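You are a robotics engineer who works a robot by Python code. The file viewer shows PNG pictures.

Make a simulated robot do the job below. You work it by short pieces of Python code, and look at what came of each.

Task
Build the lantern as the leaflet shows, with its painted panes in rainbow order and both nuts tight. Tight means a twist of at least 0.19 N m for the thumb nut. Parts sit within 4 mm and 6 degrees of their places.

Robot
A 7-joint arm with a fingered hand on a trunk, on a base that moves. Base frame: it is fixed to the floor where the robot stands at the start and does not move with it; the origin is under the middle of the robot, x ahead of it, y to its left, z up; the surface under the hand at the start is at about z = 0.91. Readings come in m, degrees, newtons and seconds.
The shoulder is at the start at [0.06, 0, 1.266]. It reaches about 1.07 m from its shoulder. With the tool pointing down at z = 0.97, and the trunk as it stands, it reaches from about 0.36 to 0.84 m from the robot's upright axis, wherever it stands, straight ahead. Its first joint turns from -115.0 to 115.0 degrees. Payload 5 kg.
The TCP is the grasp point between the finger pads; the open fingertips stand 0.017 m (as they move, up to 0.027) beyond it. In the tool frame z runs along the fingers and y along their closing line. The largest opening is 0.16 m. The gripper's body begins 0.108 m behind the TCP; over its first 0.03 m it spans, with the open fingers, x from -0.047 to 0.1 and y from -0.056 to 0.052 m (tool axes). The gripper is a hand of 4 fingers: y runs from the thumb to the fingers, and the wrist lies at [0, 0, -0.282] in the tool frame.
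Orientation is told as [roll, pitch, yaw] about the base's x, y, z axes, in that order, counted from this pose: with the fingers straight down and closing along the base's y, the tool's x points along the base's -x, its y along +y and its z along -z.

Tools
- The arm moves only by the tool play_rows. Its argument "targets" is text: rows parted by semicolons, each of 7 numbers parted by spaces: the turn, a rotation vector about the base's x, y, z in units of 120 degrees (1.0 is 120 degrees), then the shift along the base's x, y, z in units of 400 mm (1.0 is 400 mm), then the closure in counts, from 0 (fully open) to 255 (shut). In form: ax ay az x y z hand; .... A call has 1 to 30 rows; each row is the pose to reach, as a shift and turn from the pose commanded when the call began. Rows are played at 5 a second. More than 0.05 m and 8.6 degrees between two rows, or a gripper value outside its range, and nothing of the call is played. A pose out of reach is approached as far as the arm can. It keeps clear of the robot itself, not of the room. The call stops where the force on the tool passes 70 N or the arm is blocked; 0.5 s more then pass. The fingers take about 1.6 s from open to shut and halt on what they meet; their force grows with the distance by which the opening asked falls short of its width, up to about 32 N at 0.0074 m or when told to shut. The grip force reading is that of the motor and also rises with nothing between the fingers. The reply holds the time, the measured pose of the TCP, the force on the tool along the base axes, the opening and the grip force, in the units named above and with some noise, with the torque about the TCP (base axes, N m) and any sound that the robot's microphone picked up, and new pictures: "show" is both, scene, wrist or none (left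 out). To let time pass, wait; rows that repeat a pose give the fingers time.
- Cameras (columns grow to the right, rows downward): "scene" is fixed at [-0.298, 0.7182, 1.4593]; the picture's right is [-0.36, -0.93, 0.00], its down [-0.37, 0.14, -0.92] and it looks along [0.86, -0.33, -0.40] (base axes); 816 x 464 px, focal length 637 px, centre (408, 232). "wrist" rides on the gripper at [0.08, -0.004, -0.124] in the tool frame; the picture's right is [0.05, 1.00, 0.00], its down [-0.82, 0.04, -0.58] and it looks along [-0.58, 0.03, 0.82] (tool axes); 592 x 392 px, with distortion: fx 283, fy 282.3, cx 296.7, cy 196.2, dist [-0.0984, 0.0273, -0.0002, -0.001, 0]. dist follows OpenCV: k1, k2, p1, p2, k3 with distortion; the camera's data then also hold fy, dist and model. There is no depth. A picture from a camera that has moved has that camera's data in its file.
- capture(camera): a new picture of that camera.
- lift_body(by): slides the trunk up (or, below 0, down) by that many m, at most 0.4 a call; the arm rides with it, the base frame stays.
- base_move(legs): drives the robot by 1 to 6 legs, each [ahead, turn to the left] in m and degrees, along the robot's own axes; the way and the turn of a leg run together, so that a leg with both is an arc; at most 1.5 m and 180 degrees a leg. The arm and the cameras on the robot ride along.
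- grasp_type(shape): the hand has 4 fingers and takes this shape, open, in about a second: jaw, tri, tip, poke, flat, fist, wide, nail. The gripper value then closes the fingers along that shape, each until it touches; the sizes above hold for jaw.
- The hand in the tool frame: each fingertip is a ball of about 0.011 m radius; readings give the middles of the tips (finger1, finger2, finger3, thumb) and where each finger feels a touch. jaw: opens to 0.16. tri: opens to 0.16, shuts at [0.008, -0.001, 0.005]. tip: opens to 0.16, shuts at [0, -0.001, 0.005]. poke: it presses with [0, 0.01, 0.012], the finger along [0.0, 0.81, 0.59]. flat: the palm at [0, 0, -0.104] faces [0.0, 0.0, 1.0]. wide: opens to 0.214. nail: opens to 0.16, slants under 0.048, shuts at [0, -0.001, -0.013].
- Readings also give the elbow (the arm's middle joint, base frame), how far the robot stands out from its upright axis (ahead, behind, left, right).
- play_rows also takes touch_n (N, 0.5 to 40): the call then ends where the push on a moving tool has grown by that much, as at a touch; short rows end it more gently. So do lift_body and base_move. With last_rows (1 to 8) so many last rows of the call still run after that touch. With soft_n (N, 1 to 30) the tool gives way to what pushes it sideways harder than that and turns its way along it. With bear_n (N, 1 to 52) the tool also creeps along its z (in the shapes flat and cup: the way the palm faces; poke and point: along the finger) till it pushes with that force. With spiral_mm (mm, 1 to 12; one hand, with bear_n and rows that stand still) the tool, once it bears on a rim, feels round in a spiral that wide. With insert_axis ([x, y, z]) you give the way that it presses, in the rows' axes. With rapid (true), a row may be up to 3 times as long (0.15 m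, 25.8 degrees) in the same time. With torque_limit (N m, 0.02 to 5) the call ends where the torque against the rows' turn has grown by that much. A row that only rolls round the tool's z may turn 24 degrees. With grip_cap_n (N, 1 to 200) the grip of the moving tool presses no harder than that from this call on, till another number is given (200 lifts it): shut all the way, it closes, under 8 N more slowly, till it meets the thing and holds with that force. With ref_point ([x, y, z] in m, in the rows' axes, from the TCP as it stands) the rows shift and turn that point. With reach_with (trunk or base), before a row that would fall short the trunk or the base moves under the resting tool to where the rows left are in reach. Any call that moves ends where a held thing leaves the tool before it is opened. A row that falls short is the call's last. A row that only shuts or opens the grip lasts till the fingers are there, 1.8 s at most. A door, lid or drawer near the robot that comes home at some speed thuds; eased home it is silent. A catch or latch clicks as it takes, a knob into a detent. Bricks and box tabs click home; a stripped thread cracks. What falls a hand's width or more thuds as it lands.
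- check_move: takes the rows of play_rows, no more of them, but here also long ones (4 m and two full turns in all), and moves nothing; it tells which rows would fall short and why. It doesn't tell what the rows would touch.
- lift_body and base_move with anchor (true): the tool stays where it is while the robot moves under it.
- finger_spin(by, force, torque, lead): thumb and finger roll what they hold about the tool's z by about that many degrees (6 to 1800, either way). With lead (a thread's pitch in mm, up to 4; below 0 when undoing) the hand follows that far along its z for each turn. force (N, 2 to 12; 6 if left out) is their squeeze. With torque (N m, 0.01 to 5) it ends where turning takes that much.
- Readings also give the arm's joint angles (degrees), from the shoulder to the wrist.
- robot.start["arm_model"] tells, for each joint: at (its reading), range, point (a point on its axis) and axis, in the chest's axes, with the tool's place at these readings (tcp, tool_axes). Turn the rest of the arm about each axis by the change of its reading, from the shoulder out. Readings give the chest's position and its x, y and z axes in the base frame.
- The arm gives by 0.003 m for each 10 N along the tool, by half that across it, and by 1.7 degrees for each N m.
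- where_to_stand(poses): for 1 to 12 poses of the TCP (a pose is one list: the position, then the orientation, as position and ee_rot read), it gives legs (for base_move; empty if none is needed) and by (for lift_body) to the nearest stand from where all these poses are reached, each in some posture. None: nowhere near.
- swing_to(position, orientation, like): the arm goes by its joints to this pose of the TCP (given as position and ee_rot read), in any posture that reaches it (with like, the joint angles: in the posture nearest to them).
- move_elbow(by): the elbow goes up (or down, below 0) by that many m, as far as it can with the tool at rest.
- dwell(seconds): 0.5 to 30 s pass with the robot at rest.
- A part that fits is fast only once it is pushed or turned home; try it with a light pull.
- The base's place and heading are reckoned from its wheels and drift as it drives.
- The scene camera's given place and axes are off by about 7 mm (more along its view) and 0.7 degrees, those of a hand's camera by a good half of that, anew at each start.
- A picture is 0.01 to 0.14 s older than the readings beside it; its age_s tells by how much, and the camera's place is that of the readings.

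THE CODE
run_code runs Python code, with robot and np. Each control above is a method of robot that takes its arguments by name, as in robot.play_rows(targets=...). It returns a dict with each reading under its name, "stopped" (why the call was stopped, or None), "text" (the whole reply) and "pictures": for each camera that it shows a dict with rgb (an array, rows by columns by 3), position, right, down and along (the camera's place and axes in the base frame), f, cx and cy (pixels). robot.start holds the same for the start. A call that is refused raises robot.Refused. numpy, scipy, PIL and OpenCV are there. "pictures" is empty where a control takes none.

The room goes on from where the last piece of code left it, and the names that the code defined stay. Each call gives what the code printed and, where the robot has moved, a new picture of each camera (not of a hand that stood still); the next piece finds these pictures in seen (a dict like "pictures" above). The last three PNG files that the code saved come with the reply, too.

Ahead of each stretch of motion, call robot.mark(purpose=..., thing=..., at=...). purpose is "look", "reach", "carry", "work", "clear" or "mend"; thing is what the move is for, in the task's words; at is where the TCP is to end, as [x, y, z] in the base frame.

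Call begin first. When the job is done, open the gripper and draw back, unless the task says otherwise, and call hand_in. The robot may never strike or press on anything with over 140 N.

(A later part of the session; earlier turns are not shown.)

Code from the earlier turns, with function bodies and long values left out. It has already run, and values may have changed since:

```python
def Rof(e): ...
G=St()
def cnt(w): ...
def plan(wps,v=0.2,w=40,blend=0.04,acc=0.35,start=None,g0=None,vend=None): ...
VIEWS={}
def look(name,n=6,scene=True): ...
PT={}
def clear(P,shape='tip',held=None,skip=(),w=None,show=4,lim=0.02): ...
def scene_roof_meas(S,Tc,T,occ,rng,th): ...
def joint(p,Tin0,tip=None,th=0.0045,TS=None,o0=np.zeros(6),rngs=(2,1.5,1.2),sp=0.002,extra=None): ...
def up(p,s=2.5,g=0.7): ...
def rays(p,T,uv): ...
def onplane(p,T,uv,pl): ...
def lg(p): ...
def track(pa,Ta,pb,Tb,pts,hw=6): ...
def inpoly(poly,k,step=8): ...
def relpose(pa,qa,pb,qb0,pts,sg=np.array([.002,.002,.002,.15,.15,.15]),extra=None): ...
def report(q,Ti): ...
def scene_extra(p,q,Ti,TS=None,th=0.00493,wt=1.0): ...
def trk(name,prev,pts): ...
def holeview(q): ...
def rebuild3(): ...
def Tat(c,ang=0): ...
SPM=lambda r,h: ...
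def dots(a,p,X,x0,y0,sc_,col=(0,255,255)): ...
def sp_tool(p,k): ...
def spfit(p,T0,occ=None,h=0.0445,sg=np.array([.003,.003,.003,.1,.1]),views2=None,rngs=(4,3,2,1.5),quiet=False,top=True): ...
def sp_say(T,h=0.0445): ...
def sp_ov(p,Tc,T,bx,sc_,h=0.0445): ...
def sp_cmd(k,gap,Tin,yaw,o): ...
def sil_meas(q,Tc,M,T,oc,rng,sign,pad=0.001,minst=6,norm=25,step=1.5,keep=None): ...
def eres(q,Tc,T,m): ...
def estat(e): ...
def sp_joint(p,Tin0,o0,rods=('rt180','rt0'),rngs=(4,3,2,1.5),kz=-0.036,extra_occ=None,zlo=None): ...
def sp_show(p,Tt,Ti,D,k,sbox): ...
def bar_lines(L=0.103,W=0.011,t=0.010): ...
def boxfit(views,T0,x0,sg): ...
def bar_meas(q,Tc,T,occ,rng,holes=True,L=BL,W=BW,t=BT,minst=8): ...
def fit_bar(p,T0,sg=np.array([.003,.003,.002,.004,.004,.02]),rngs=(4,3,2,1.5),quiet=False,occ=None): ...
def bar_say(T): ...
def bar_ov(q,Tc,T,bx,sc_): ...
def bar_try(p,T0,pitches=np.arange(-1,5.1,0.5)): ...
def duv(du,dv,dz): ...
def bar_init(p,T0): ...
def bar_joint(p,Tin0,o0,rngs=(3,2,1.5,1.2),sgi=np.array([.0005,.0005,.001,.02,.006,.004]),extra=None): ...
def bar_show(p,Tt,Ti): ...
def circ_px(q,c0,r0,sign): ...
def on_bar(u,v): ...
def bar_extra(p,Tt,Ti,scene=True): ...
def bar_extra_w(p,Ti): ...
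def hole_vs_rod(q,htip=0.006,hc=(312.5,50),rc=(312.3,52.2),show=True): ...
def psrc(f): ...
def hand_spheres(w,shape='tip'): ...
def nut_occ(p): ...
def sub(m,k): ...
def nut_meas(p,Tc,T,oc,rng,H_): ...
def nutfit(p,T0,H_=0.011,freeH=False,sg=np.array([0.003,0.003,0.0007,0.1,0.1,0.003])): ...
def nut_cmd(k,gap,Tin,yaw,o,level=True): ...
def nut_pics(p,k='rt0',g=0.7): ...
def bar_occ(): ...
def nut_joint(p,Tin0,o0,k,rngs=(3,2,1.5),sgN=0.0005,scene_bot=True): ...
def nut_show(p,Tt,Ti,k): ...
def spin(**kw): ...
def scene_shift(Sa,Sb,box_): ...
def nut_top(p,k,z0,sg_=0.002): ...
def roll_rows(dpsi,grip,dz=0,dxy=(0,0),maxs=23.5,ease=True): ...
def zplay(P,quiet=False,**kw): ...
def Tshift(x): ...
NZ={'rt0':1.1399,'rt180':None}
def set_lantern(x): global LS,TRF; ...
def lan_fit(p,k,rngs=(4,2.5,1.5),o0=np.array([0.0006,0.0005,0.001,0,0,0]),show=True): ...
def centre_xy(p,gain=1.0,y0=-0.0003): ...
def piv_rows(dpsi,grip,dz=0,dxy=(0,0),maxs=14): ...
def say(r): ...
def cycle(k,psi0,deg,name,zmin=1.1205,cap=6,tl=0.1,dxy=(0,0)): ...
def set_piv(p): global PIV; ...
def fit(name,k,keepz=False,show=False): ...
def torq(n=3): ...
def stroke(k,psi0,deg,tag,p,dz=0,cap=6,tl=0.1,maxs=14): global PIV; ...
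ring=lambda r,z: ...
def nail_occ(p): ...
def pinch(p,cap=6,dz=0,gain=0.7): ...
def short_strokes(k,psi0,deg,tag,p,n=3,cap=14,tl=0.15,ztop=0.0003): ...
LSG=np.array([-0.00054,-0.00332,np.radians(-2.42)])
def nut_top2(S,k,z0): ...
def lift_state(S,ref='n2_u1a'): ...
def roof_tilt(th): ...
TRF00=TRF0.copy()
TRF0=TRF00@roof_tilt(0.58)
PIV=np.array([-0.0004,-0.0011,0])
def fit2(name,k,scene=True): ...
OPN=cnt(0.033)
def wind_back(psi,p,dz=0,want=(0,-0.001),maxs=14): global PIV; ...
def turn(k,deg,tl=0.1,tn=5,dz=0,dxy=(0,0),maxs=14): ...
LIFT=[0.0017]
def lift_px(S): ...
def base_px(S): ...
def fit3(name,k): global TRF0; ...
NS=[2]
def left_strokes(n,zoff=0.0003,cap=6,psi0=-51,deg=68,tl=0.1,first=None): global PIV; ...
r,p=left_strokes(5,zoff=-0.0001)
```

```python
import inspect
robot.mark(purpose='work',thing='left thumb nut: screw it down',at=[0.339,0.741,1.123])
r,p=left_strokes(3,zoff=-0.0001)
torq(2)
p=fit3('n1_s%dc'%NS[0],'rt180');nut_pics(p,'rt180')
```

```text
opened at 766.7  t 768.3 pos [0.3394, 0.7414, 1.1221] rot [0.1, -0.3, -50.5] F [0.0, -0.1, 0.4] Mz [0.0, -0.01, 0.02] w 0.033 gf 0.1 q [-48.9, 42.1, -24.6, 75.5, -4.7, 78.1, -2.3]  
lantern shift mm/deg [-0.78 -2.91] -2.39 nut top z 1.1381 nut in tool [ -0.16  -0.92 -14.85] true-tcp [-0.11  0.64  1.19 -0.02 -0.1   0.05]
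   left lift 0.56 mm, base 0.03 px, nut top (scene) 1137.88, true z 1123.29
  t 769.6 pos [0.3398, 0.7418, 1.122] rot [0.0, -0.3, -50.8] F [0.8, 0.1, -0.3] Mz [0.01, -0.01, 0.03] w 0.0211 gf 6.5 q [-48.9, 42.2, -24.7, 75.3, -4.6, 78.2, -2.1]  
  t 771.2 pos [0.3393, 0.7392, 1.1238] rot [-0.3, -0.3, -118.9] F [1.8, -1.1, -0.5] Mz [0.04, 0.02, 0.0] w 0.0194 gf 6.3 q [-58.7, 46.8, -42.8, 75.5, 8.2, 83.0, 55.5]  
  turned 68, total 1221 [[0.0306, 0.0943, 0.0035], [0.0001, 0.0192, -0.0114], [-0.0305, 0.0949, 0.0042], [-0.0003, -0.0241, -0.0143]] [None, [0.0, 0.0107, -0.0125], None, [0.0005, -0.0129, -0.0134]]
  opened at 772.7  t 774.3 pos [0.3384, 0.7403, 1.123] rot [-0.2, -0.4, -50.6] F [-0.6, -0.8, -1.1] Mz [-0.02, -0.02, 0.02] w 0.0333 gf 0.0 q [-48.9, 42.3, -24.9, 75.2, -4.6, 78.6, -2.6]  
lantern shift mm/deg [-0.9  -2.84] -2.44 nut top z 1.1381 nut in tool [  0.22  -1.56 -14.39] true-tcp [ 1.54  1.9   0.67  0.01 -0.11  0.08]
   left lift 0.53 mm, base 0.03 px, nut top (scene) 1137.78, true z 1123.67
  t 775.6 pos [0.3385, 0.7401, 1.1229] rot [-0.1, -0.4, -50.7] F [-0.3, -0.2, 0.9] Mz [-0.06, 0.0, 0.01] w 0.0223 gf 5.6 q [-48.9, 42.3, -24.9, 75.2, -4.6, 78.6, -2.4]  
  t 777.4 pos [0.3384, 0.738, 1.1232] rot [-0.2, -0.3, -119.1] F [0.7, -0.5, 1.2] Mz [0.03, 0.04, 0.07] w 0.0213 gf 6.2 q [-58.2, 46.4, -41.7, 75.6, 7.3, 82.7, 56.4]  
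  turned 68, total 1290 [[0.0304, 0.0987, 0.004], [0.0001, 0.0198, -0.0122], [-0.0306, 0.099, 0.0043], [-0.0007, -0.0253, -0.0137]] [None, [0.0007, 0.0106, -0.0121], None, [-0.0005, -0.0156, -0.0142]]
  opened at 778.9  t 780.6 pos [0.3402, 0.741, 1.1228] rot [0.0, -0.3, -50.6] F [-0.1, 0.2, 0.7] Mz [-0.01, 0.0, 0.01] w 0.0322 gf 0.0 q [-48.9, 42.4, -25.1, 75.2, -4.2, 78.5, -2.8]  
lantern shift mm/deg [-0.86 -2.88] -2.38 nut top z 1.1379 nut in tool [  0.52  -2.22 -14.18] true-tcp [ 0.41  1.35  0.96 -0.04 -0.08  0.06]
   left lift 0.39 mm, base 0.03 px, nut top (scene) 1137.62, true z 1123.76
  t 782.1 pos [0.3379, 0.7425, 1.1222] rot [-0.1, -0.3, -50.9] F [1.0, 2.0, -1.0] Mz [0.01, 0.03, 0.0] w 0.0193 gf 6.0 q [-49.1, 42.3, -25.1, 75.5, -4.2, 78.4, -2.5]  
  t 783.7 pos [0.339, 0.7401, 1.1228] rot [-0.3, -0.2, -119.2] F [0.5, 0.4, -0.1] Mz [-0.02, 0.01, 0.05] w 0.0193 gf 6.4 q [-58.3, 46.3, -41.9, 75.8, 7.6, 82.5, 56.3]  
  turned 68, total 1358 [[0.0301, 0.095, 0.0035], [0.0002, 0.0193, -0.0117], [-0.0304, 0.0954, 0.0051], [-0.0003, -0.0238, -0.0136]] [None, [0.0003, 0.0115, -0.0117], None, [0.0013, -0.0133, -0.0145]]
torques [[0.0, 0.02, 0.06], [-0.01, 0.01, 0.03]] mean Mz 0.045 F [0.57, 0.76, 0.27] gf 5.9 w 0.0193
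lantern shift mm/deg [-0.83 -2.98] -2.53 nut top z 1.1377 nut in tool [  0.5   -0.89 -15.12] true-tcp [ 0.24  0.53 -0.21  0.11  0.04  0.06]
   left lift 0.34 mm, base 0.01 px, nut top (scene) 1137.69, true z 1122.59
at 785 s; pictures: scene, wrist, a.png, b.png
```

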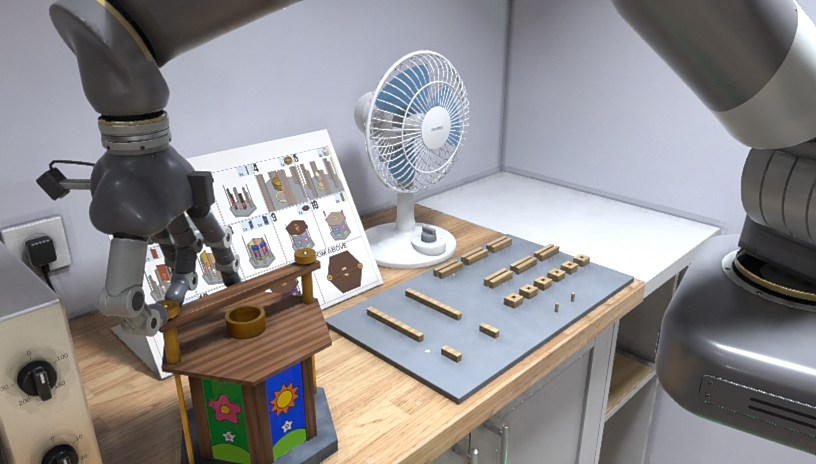

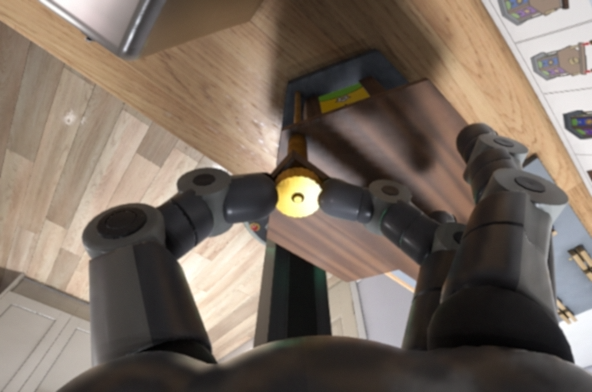

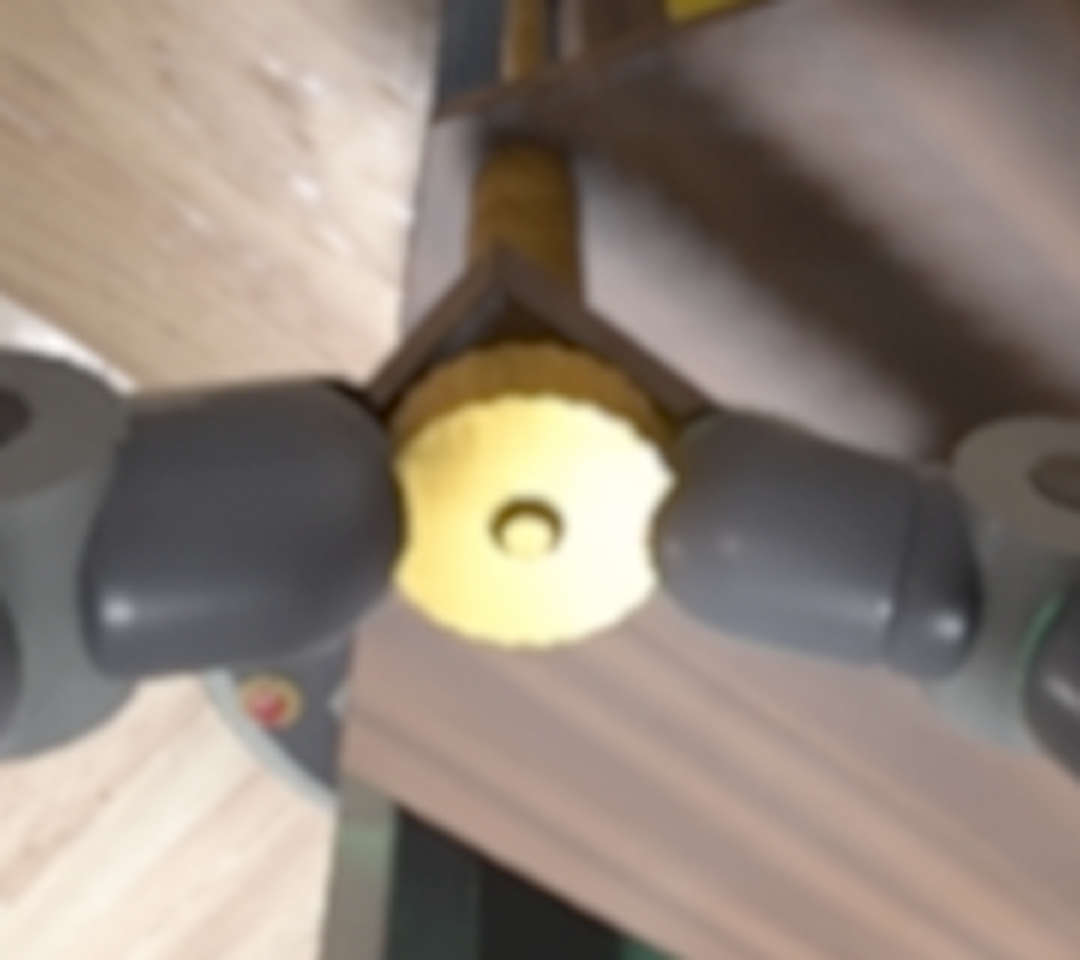

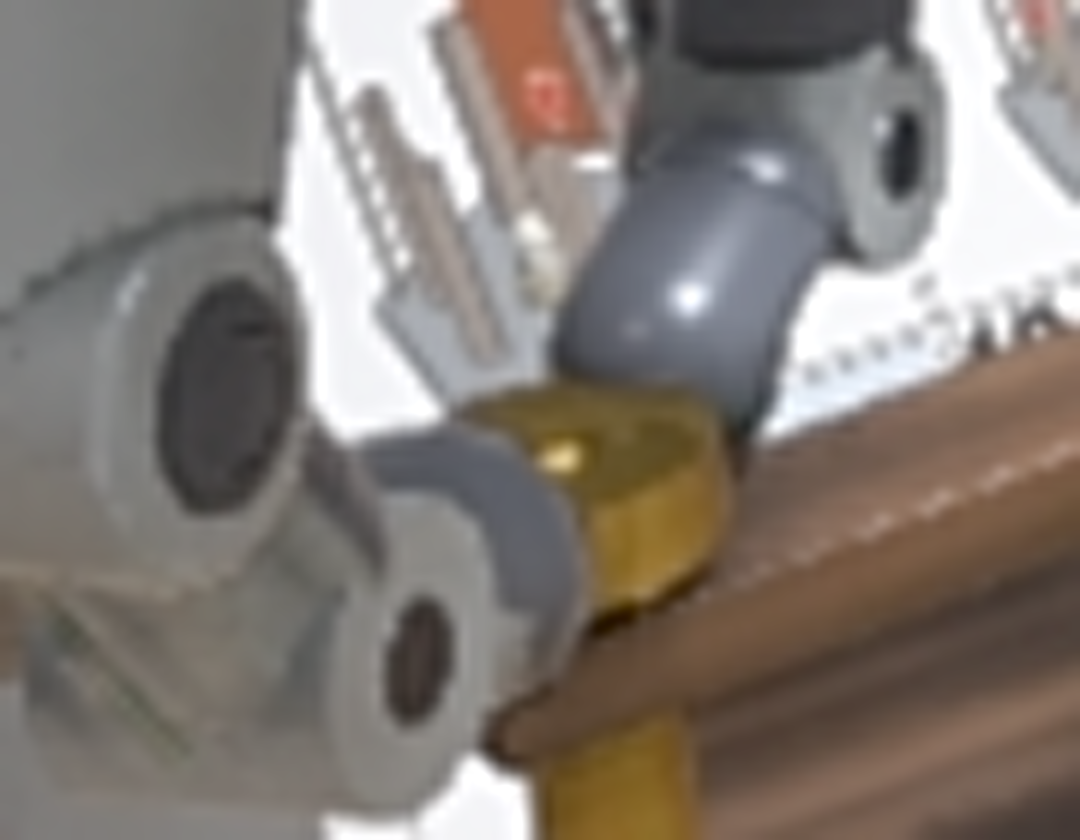

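```python
r,p=left_strokes(2,zoff=-0.0001,tl=0.13)
torq(2)
p=fit3('n1_s%dc'%NS[0],'rt180');lift_state(p['S']);nut_pics(p,'rt180')
```

```text
opened at 786.2  t 787.8 pos [0.3384, 0.7416, 1.1227] rot [0.0, -0.4, -50.4] F [-0.5, -0.9, -0.8] Mz [0.0, 0.03, 0.0] w 0.0334 gf 0.1 q [-49.5, 42.3, -25.6, 75.5, -4.0, 78.4, -2.9]  
lantern shift mm/deg [-0.84 -2.91] -2.34 nut top z 1.1378 nut in tool [ -0.31  -0.46 -14.06] true-tcp [ 0.29  0.2   1.02 -0.02 -0.05  0.04]
   left lift 0.26 mm, base 0.03 px, nut top (scene) 1137.50, true z 1123.72
  t 789.1 pos [0.3388, 0.7416, 1.1222] rot [0.0, -0.5, -50.7] F [1.1, 0.6, 0.2] Mz [-0.04, 0.03, -0.01] w 0.0223 gf 5.8 q [-49.5, 42.4, -25.7, 75.4, -3.9, 78.4, -2.7]  
  t 790.7 pos [0.3383, 0.7397, 1.1227] rot [-0.2, -0.2, -118.9] F [1.9, -3.1, -0.2] Mz [0.06, 0.01, 0.03] w 0.0192 gf 5.8 q [-58.6, 46.5, -42.3, 75.6, 7.8, 82.7, 56.0]  
  turned 68, total 1426 [[0.0304, 0.0963, 0.0032], [-0.0003, 0.0193, -0.012], [-0.0304, 0.0938, 0.0055], [0.0002, -0.0239, -0.0146]] [None, [-0.0001, 0.0108, -0.0122], None, [0.0003, -0.0128, -0.0133]]
  opened at 792.2  t 793.8 pos [0.3382, 0.7407, 1.1236] rot [0.1, -0.3, -50.4] F [-0.7, -0.3, -0.3] Mz [0.0, -0.01, 0.02] w 0.0328 gf 0.1 q [-48.7, 42.0, -24.3, 75.5, -4.9, 78.3, -2.5]  
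lantern shift mm/deg [-0.94 -2.81] -2.25 nut top z 1.1377 nut in tool [  0.11  -0.73 -13.7 ] true-tcp [ 0.74  1.03  0.44 -0.03 -0.07  0.05]
   left lift 0.20 mm, base 0.03 px, nut top (scene) 1137.36, true z 1124.04
  t 795.5 pos [0.3394, 0.7407, 1.1215] rot [0.0, -0.3, -50.9] F [0.0, 0.1, -0.5] Mz [0.02, 0.01, 0.01] w 0.0212 gf 5.5 q [-48.7, 42.1, -24.4, 75.4, -4.8, 78.3, -2.0]  
  t 797.1 pos [0.3388, 0.7402, 1.1221] rot [-0.2, -0.4, -119.1] F [0.2, -0.9, 1.0] Mz [-0.03, 0.01, 0.04] w 0.019 gf 6.1 q [-57.7, 46.3, -41.0, 75.3, 6.9, 82.6, 56.7]  
  turned 68, total 1494 [[0.0299, 0.0948, 0.003], [0.0006, 0.0189, -0.0118], [-0.0294, 0.0941, 0.005], [0.0001, -0.0241, -0.0132]] [None, [0.0002, 0.0108, -0.0124], None, [0.0, -0.0126, -0.0142]]
torques [[0.01, 0.01, 0.03], [-0.03, 0.02, 0.05]] mean Mz 0.040 F [0.2, -0.61, 0.87] gf 5.5 w 0.019
lantern shift mm/deg [-0.84 -3.05] -2.61 nut top z 1.1373 nut in tool [ -0.27  -0.63 -14.93] true-tcp [0.67 1.08 0.3  0.11 0.09 0.08]
   left lift 0.16 mm, base 0.03 px, nut top (scene) 1137.44, true z 1122.40
[('roofL', [-0.17, -0.15]), ('chim', [-0.52, -0.07]), ('roofR', [-0.35, 0.06]), ('flower', [-0.02, -0.02]), ('sun', [-0.03, 0.01]), ('baseR', [-0.04, -0.2])]
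at 798 s; pictures: scene, wrist, a.png, b.png
```

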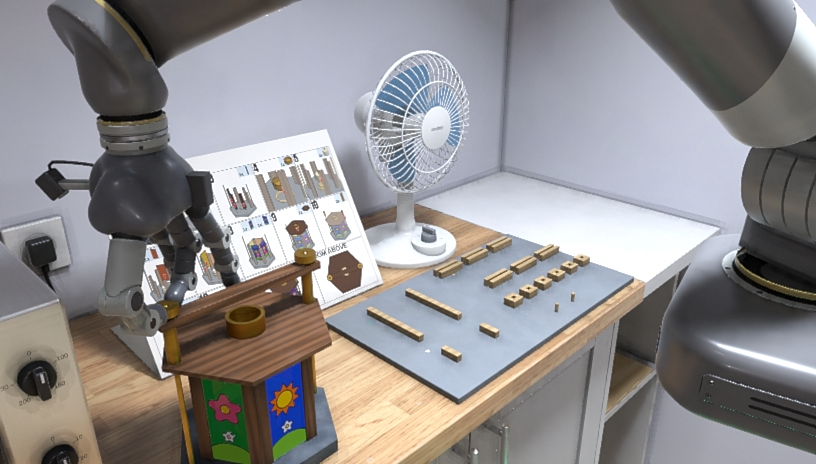

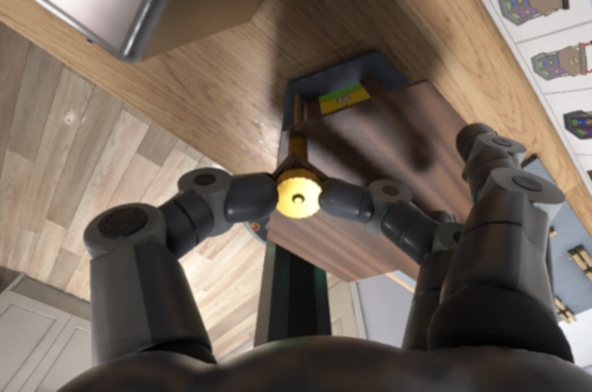

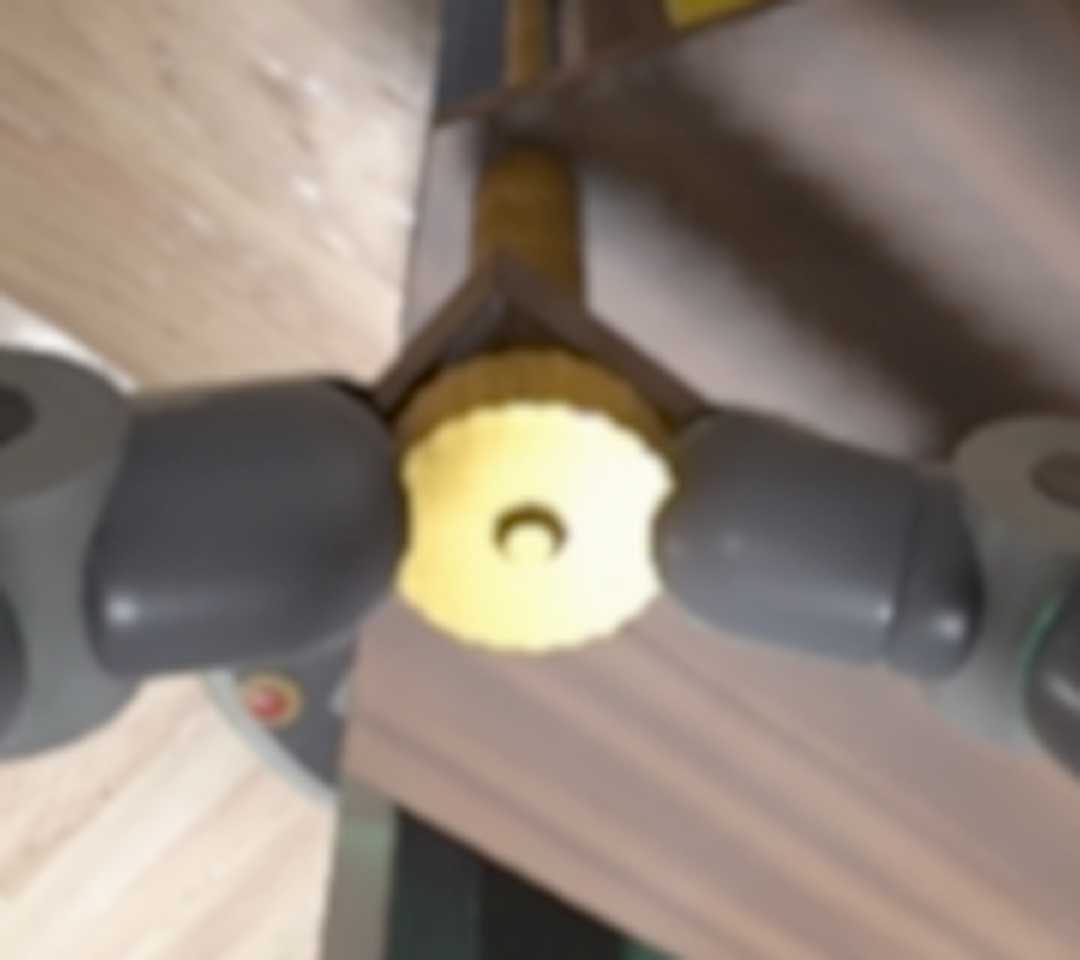

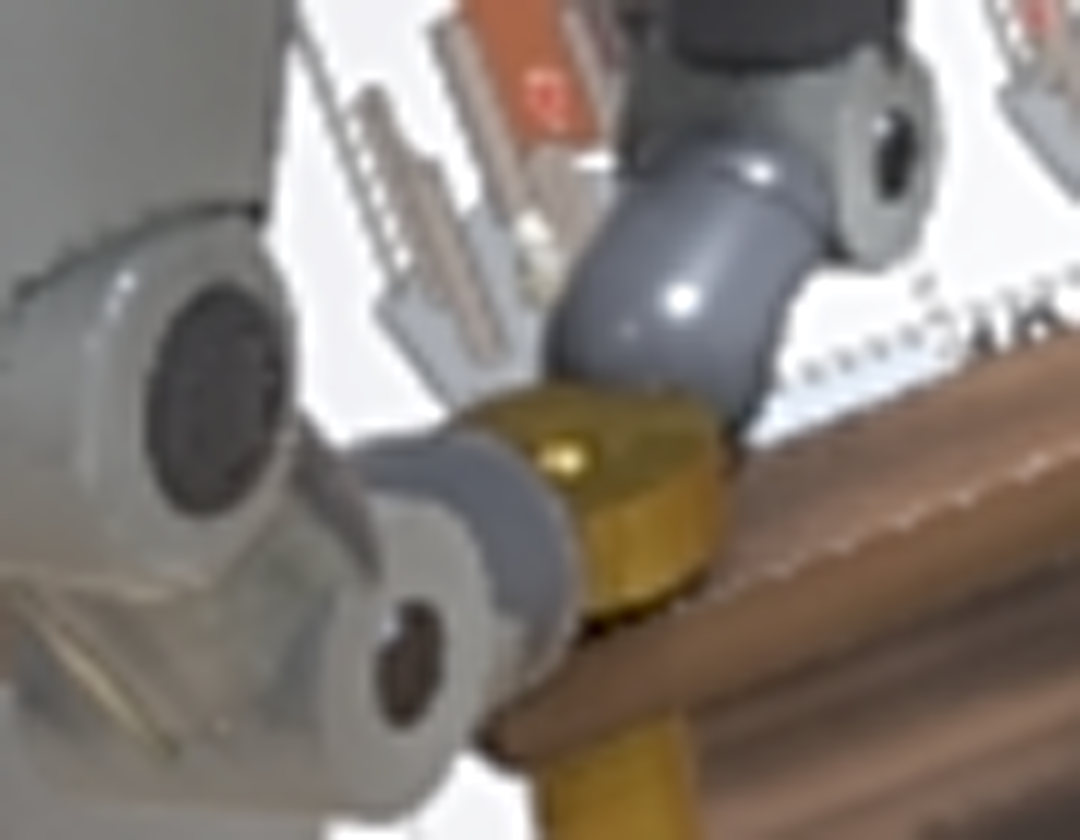

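```python
r,p=left_strokes(2,zoff=-0.0002,tl=0.13)
torq(2)
p=fit3('n1_s%dc'%NS[0],'rt180');lift_state(p['S']);nut_pics(p,'rt180')
```

```text
opened at 799.7  t 801.4 pos [0.3366, 0.74, 1.1225] rot [-0.2, -0.4, -50.7] F [-0.6, 0.0, -0.3] Mz [-0.01, 0.0, 0.01] w 0.0326 gf 0.1 q [-49.0, 42.2, -24.8, 75.4, -4.7, 78.5, -2.3]  
lantern shift mm/deg [-0.91 -2.95] -2.41 nut top z 1.1375 nut in tool [ -0.28  -0.33 -13.87] true-tcp [ 2.    1.68  1.13  0.02 -0.06  0.09]
   left lift 0.02 mm, base 0.03 px, nut top (scene) 1137.26, true z 1123.63
  t 803.1 pos [0.3388, 0.7391, 1.1224] rot [-0.1, -0.4, -51.0] F [0.4, -0.2, -0.2] Mz [0.01, 0.03, -0.01] w 0.0212 gf 5.6 q [-49.0, 42.2, -24.8, 75.4, -4.7, 78.6, -2.1]  
  t 804.7 pos [0.3393, 0.7389, 1.1222] rot [-0.2, -0.3, -118.8] F [0.1, -1.1, 0.3] Mz [0.0, 0.03, 0.06] w 0.0196 gf 5.9 q [-57.9, 46.4, -41.4, 75.3, 7.1, 82.7, 56.3]  
  turned 68, total 1562 [[0.0303, 0.0951, 0.0035], [-0.0002, 0.0192, -0.0123], [-0.0293, 0.0951, 0.0039], [-0.0004, -0.0237, -0.014]] [None, [0.0003, 0.0103, -0.0117], None, [-0.0006, -0.014, -0.0132]]
  opened at 806.2  t 807.9 pos [0.3377, 0.7414, 1.122] rot [0.0, -0.3, -50.8] F [0.2, -1.1, 0.6] Mz [-0.02, -0.03, 0.04] w 0.0329 gf 0.0 q [-49.1, 42.1, -24.9, 75.5, -4.5, 78.4, -2.2]  
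lantern shift mm/deg [-0.89 -2.9 ] -2.39 nut top z 1.1375 nut in tool [ -0.6   -0.25 -14.31] true-tcp [ 0.66  0.55  1.14 -0.02 -0.07  0.05]
   left lift -0.01 mm, base 0.02 px, nut top (scene) 1137.23, true z 1123.14
  t 809.2 pos [0.338, 0.7414, 1.1217] rot [0.0, -0.4, -51.2] F [0.7, 0.6, -0.2] Mz [-0.04, 0.0, 0.0] w 0.0218 gf 6.0 q [-49.1, 42.2, -25.0, 75.4, -4.5, 78.5, -2.1]  
  t 810.8 pos [0.3381, 0.7404, 1.1239] rot [-0.2, -0.2, -119.0] F [0.3, 0.2, -0.8] Mz [0.03, 0.02, 0.06] w 0.0189 gf 6.3 q [-58.3, 46.4, -41.9, 75.6, 7.5, 82.5, 56.4]  
  turned 68, total 1630 [[0.0298, 0.1002, 0.003], [0.0003, 0.0191, -0.0118], [-0.0297, 0.0943, 0.0038], [-0.0003, -0.0244, -0.014]] [None, [-0.0009, 0.0115, -0.0119], None, [0.0006, -0.0131, -0.0128]]
torques [[0.0, -0.01, 0.06], [0.03, -0.01, 0.08]] mean Mz 0.070 F [0.34, -0.7, 0.35] gf 6.2 w 0.0189
lantern shift mm/deg [-0.83 -3.06] -2.58 nut top z 1.1373 nut in tool [  0.02  -0.56 -14.28] true-tcp [ 1.18  0.58 -0.87  0.12  0.12  0.08]
   left lift -0.05 mm, base 0.03 px, nut top (scene) 1137.33, true z 1123.03
[('roofL', [-0.14, 0.05]), ('chim', [-0.47, 0.06]), ('roofR', [-0.3, 0.07]), ('flower', [-0.01, 0.0]), ('sun', [-0.03, 0.03]), ('baseR', [-0.04, -0.2])]
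at 812 s; pictures: scene, wrist, a.png, b.png
```

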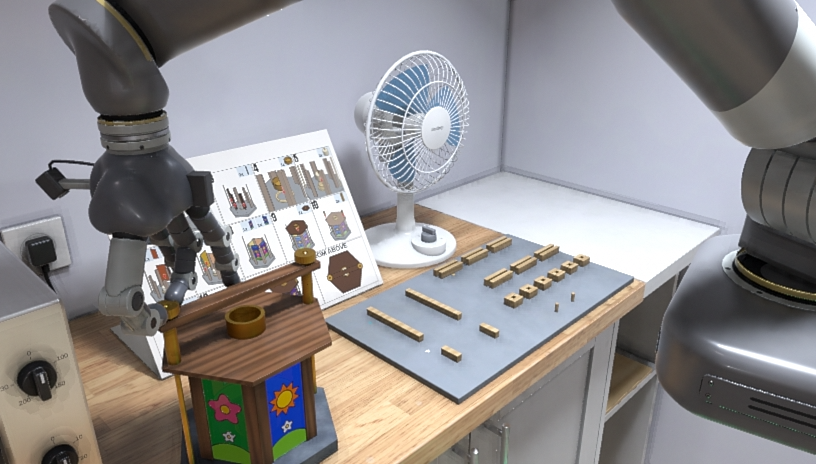

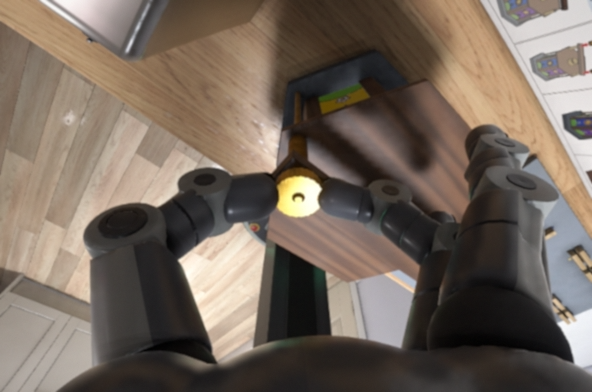

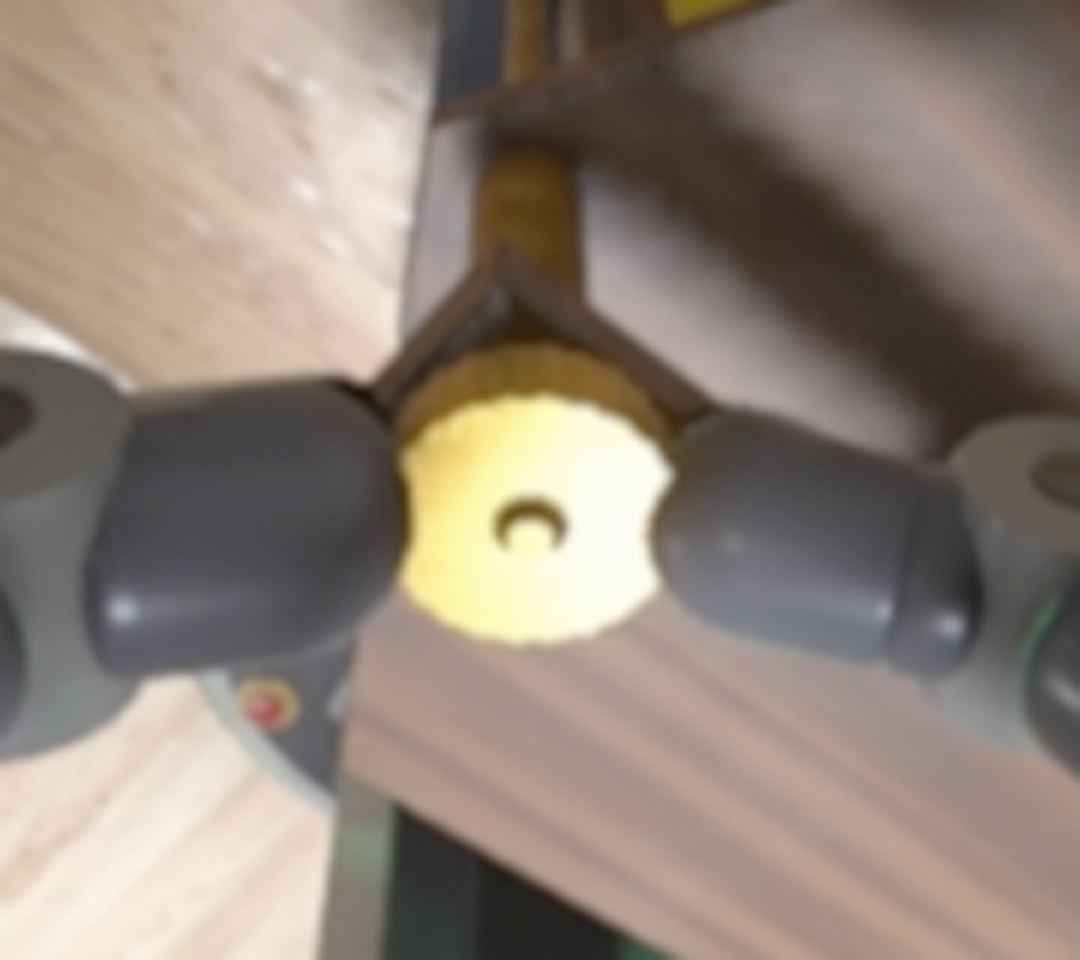

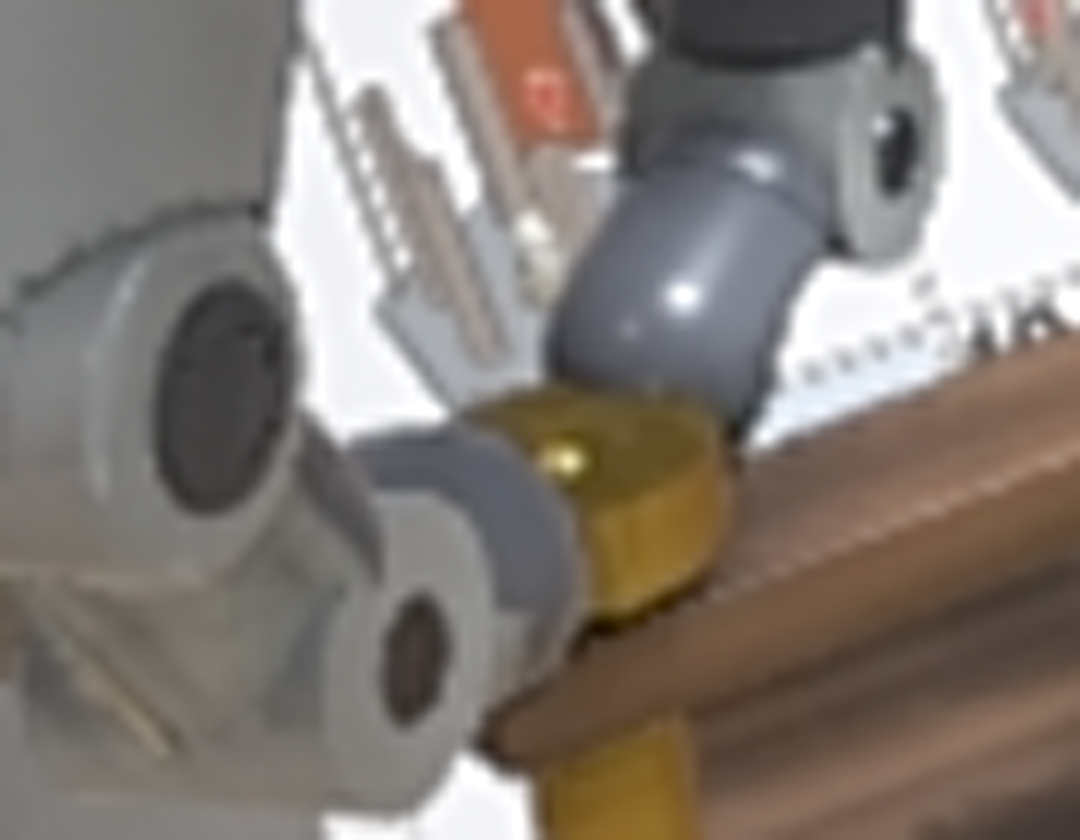

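```python
# earlier tip-shape calls
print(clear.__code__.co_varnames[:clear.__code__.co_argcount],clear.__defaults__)
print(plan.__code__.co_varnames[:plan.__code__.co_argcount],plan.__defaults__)
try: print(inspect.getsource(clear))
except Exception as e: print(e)
for psi in (-50,-55,-60,-65,-70,-80,-90,-100):
    for g in (0,200):
        P=np.array([[*PT['rt180'][:2],1.136,0,0,psi,g]])
        print(psi,g,end=' ')
        try: print(clear(P,'tip'))
        except Exception as e: print(e)
```

```text
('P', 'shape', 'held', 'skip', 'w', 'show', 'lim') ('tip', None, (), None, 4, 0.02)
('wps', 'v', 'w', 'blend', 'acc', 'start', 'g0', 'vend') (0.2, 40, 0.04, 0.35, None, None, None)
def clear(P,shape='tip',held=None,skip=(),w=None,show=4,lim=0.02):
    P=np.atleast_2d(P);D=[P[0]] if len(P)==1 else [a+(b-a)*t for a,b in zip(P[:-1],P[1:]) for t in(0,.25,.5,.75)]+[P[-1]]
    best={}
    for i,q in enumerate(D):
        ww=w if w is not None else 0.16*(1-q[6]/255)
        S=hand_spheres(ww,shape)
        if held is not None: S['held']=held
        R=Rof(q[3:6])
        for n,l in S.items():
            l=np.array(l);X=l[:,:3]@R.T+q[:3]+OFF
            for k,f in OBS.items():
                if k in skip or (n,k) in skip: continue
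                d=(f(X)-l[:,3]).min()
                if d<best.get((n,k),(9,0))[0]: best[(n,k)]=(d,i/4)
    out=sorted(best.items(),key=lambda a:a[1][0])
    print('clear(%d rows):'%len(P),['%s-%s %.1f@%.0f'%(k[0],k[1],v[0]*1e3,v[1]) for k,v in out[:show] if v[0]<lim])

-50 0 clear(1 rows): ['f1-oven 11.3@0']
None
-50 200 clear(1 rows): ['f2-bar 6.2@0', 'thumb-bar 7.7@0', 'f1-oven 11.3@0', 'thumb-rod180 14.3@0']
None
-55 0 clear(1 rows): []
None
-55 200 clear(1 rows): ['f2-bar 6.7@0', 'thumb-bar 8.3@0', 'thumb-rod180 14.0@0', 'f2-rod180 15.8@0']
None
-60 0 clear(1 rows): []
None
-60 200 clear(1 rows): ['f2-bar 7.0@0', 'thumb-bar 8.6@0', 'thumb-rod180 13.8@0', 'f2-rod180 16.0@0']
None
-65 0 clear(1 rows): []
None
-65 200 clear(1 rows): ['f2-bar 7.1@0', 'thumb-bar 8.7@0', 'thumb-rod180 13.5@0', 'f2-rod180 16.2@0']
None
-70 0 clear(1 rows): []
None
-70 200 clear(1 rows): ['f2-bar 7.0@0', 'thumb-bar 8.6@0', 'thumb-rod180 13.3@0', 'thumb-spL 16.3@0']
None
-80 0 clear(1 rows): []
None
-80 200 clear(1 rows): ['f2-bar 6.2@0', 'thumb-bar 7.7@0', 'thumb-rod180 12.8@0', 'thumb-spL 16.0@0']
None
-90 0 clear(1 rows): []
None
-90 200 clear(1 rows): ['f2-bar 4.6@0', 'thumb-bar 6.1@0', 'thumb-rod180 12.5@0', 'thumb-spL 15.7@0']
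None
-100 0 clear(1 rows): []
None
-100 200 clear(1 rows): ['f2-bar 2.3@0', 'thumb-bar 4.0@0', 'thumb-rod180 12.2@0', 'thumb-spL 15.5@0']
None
at 812 s; pictures: none, as the robot has not moved
```

```python
robot.mark(purpose='work',thing='left thumb nut: tighten it',at=[0.339,0.741,1.136])
print(G.cmd)
pp={'nut':PIV.copy()}
r=wind_back(-54,pp,dz=1.1353-G.cmd[2],want=tuple(PIV[:2]))
if not r['stopped']:
    r=robot.grasp_type(shape='tip');G.last=r;G.grip=0;say(r)
    p=fit3('n1_t0','rt180');nut_pics(p,'rt180')
```

```text
[   0.33838219    0.74046703    1.12225151    0.            0.
 -119.        ]
Traceback (most recent call last):
  File "code345", line 4, in <module>
    r=wind_back(-54,pp,dz=1.1353-G.cmd[2],want=tuple(PIV[:2]))
  File "code334", line 8, in wind_back
    r=zplay(P,quiet=True,touch_n=3.5);print('  opened at',t0,end='');say(r);return r
  File "code294", line 11, in zplay
    r=robot.play_rows(targets=rows,show='none',**kw);G.last=r;G.cmd=P[-1,:6].copy();G.grip=P[-1,6];G.log.append((P,kw,r))
Refused: row 2 steps farther than a row can; nothing moved
at 813 s; pictures: scene, wrist
```

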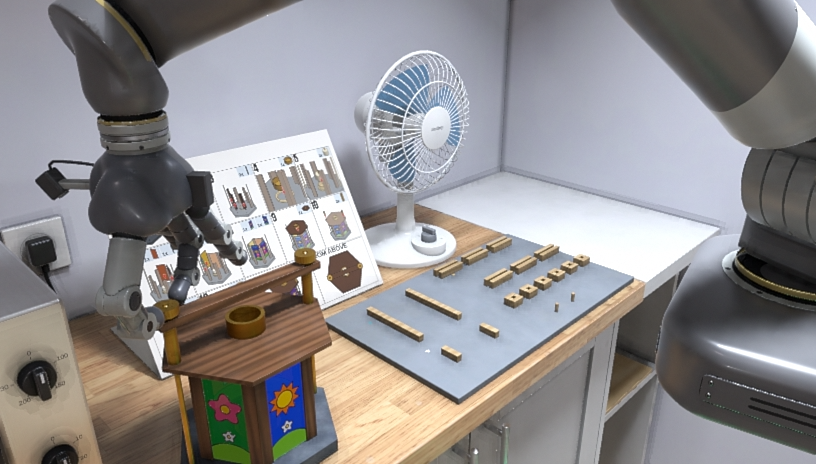

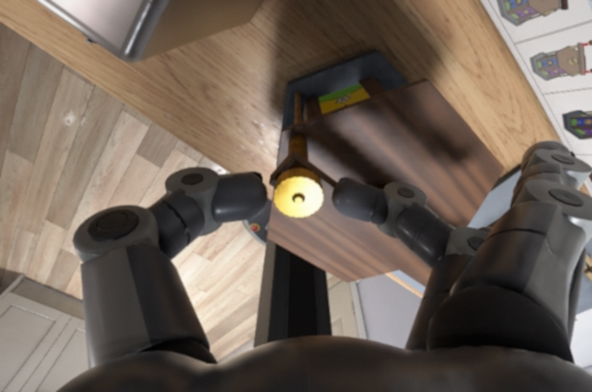

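```python
P=piv_rows(-54-G.cmd[5],OPN,1.1353-G.cmd[2],(0,0),maxs=8.4);print(len(P),np.diff(P[:,5]).max())
r=zplay(P,quiet=True,touch_n=3.5);say(r)
if not r['stopped']:
    r=robot.grasp_type(shape='tip');G.last=r;G.grip=0;say(r)
    p=fit3('n1_t0','rt180');nut_pics(p,'rt180')
```

```text
9 8.024691358024711
  t 815.4 pos [0.339, 0.7405, 1.1358] rot [0.1, -0.3, -53.6] F [0.4, 0.0, 0.4] Mz [0.02, 0.01, 0.01] w 0.033 gf 0.0 q [-49.1, 41.3, -25.1, 74.7, -5.5, 80.1, 0.2]  
  t 816.3 pos [0.3392, 0.7405, 1.1358] rot [0.1, -0.2, -53.8] F [0.6, 0.2, 0.5] Mz [0.01, 0.02, -0.02] w 0.158 gf 0.0 q [-49.1, 41.4, -25.2, 74.7, -5.4, 80.1, 0.4]  
lantern shift mm/deg [-0.75 -3.18] -2.36 nut top z 1.1373 nut in tool [-0.23 -0.69 -0.29] true-tcp [-0.19  1.2   1.17 -0.   -0.16  0.1 ]
   left lift -0.05 mm, base 0.03 px, nut top (scene) 1137.11, true z 1136.97
at 816 s; pictures: scene, wrist, a.png, b.png
```

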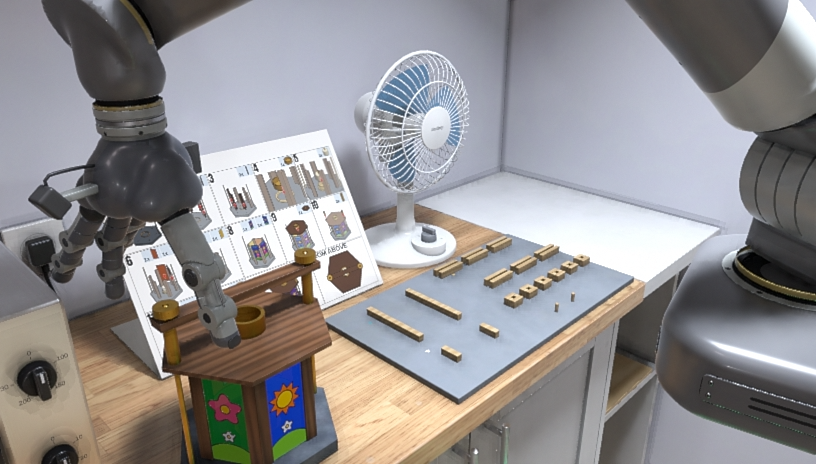

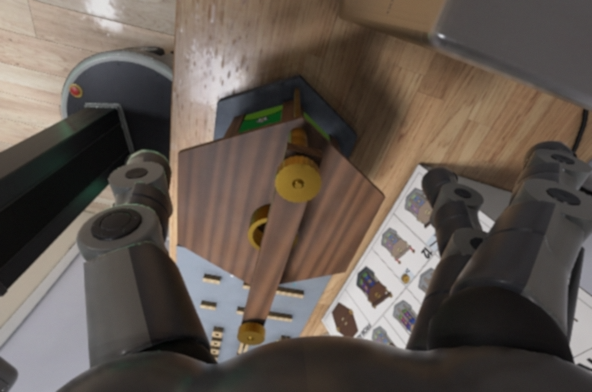

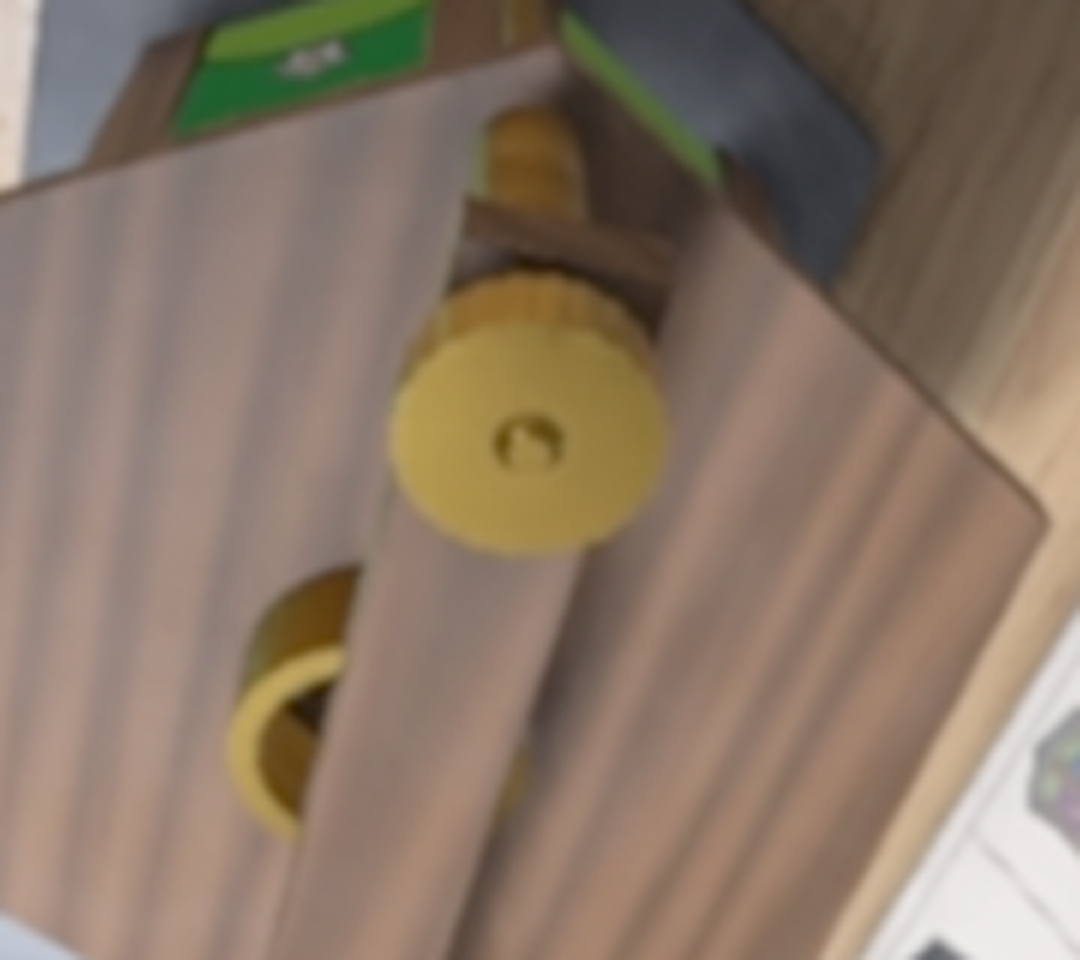

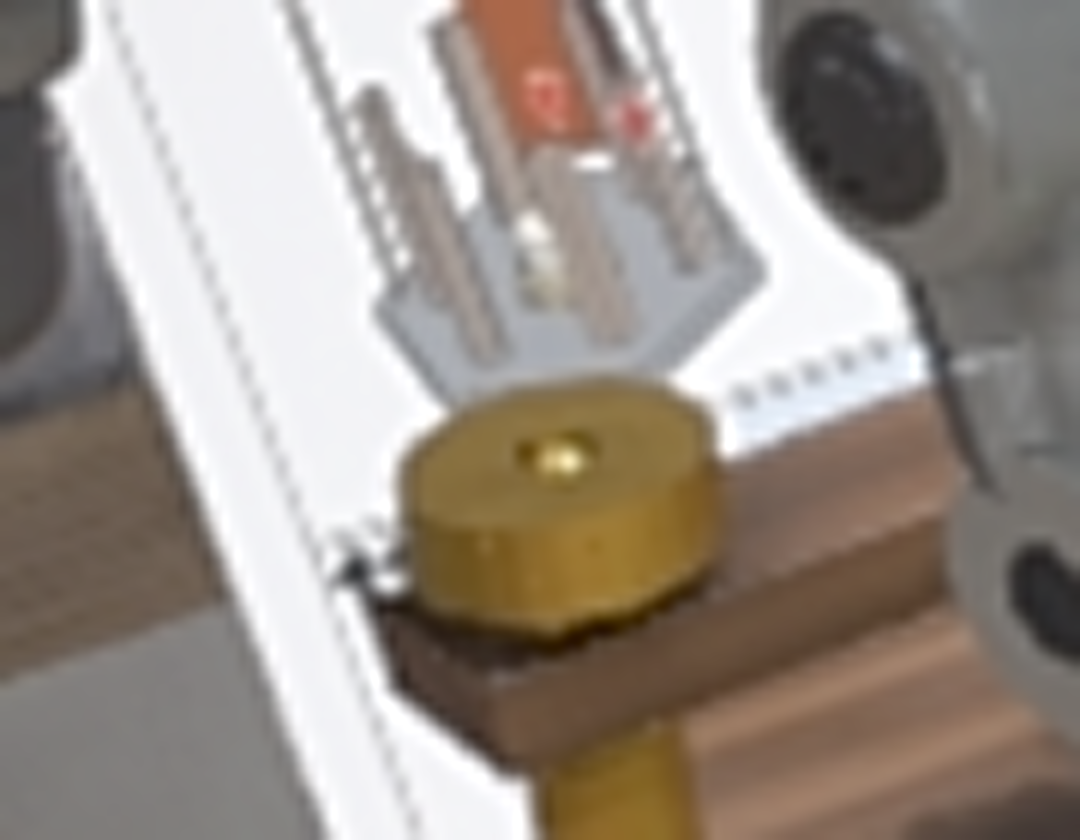

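```python
OPN=cnt(0.035)
r=zplay([np.r_[G.cmd,cnt(0.034)]],quiet=True);say(r);print(r['fingertips'])
if r['fingertips'][3][1]<-0.033: r=zplay([np.r_[G.cmd,cnt(0.034)]]*2,quiet=True);say(r);print(r['fingertips'])
PIV=np.array([0,-0.001,0])
r=pinch(p,cap=18);print(r.get('touch'))
p=fit3('n1_t1','rt180');set_piv(p);nut_pics(p,'rt180')
```

```text
t 819.4 pos [0.3392, 0.7405, 1.1358] rot [0.1, -0.2, -53.8] F [0.3, -0.6, 0.4] Mz [0.01, 0.02, 0.0] w 0.0356 gf 0.1 q [-49.1, 41.4, -25.2, 74.7, -5.4, 80.1, 0.4]  
[[0.0297, 0.1243, -0.0152], [-0.0006, 0.0274, 0.0053], [-0.0296, 0.1246, -0.0156], [0.0003, -0.0306, 0.0034]]
  t 820.9 pos [0.3381, 0.7411, 1.136] rot [0.1, -0.3, -53.9] F [-1.1, -0.4, 0.2] Mz [-0.01, -0.03, -0.05] w 0.0217 gf 17.9 q [-49.2, 41.4, -25.2, 74.8, -5.4, 80.0, 0.5]  
   tips [0.0002, 0.0196, 0.0062] [-0.0003, -0.0227, 0.003]
[None, [0.0024, 0.0122, 0.0058], None, [-0.0022, -0.0145, 0.0043]]
lantern shift mm/deg [-0.94 -2.74] -2.46 nut top z 1.1372 nut in tool [-0.11 -0.47 -0.99] true-tcp [ 0.77  0.87  0.17 -0.04 -0.06  0.03]
   left lift -0.10 mm, base 0.03 px, nut top (scene) 1136.93, true z 1136.17
at 821 s; pictures: scene, wrist, a.png, b.png
```

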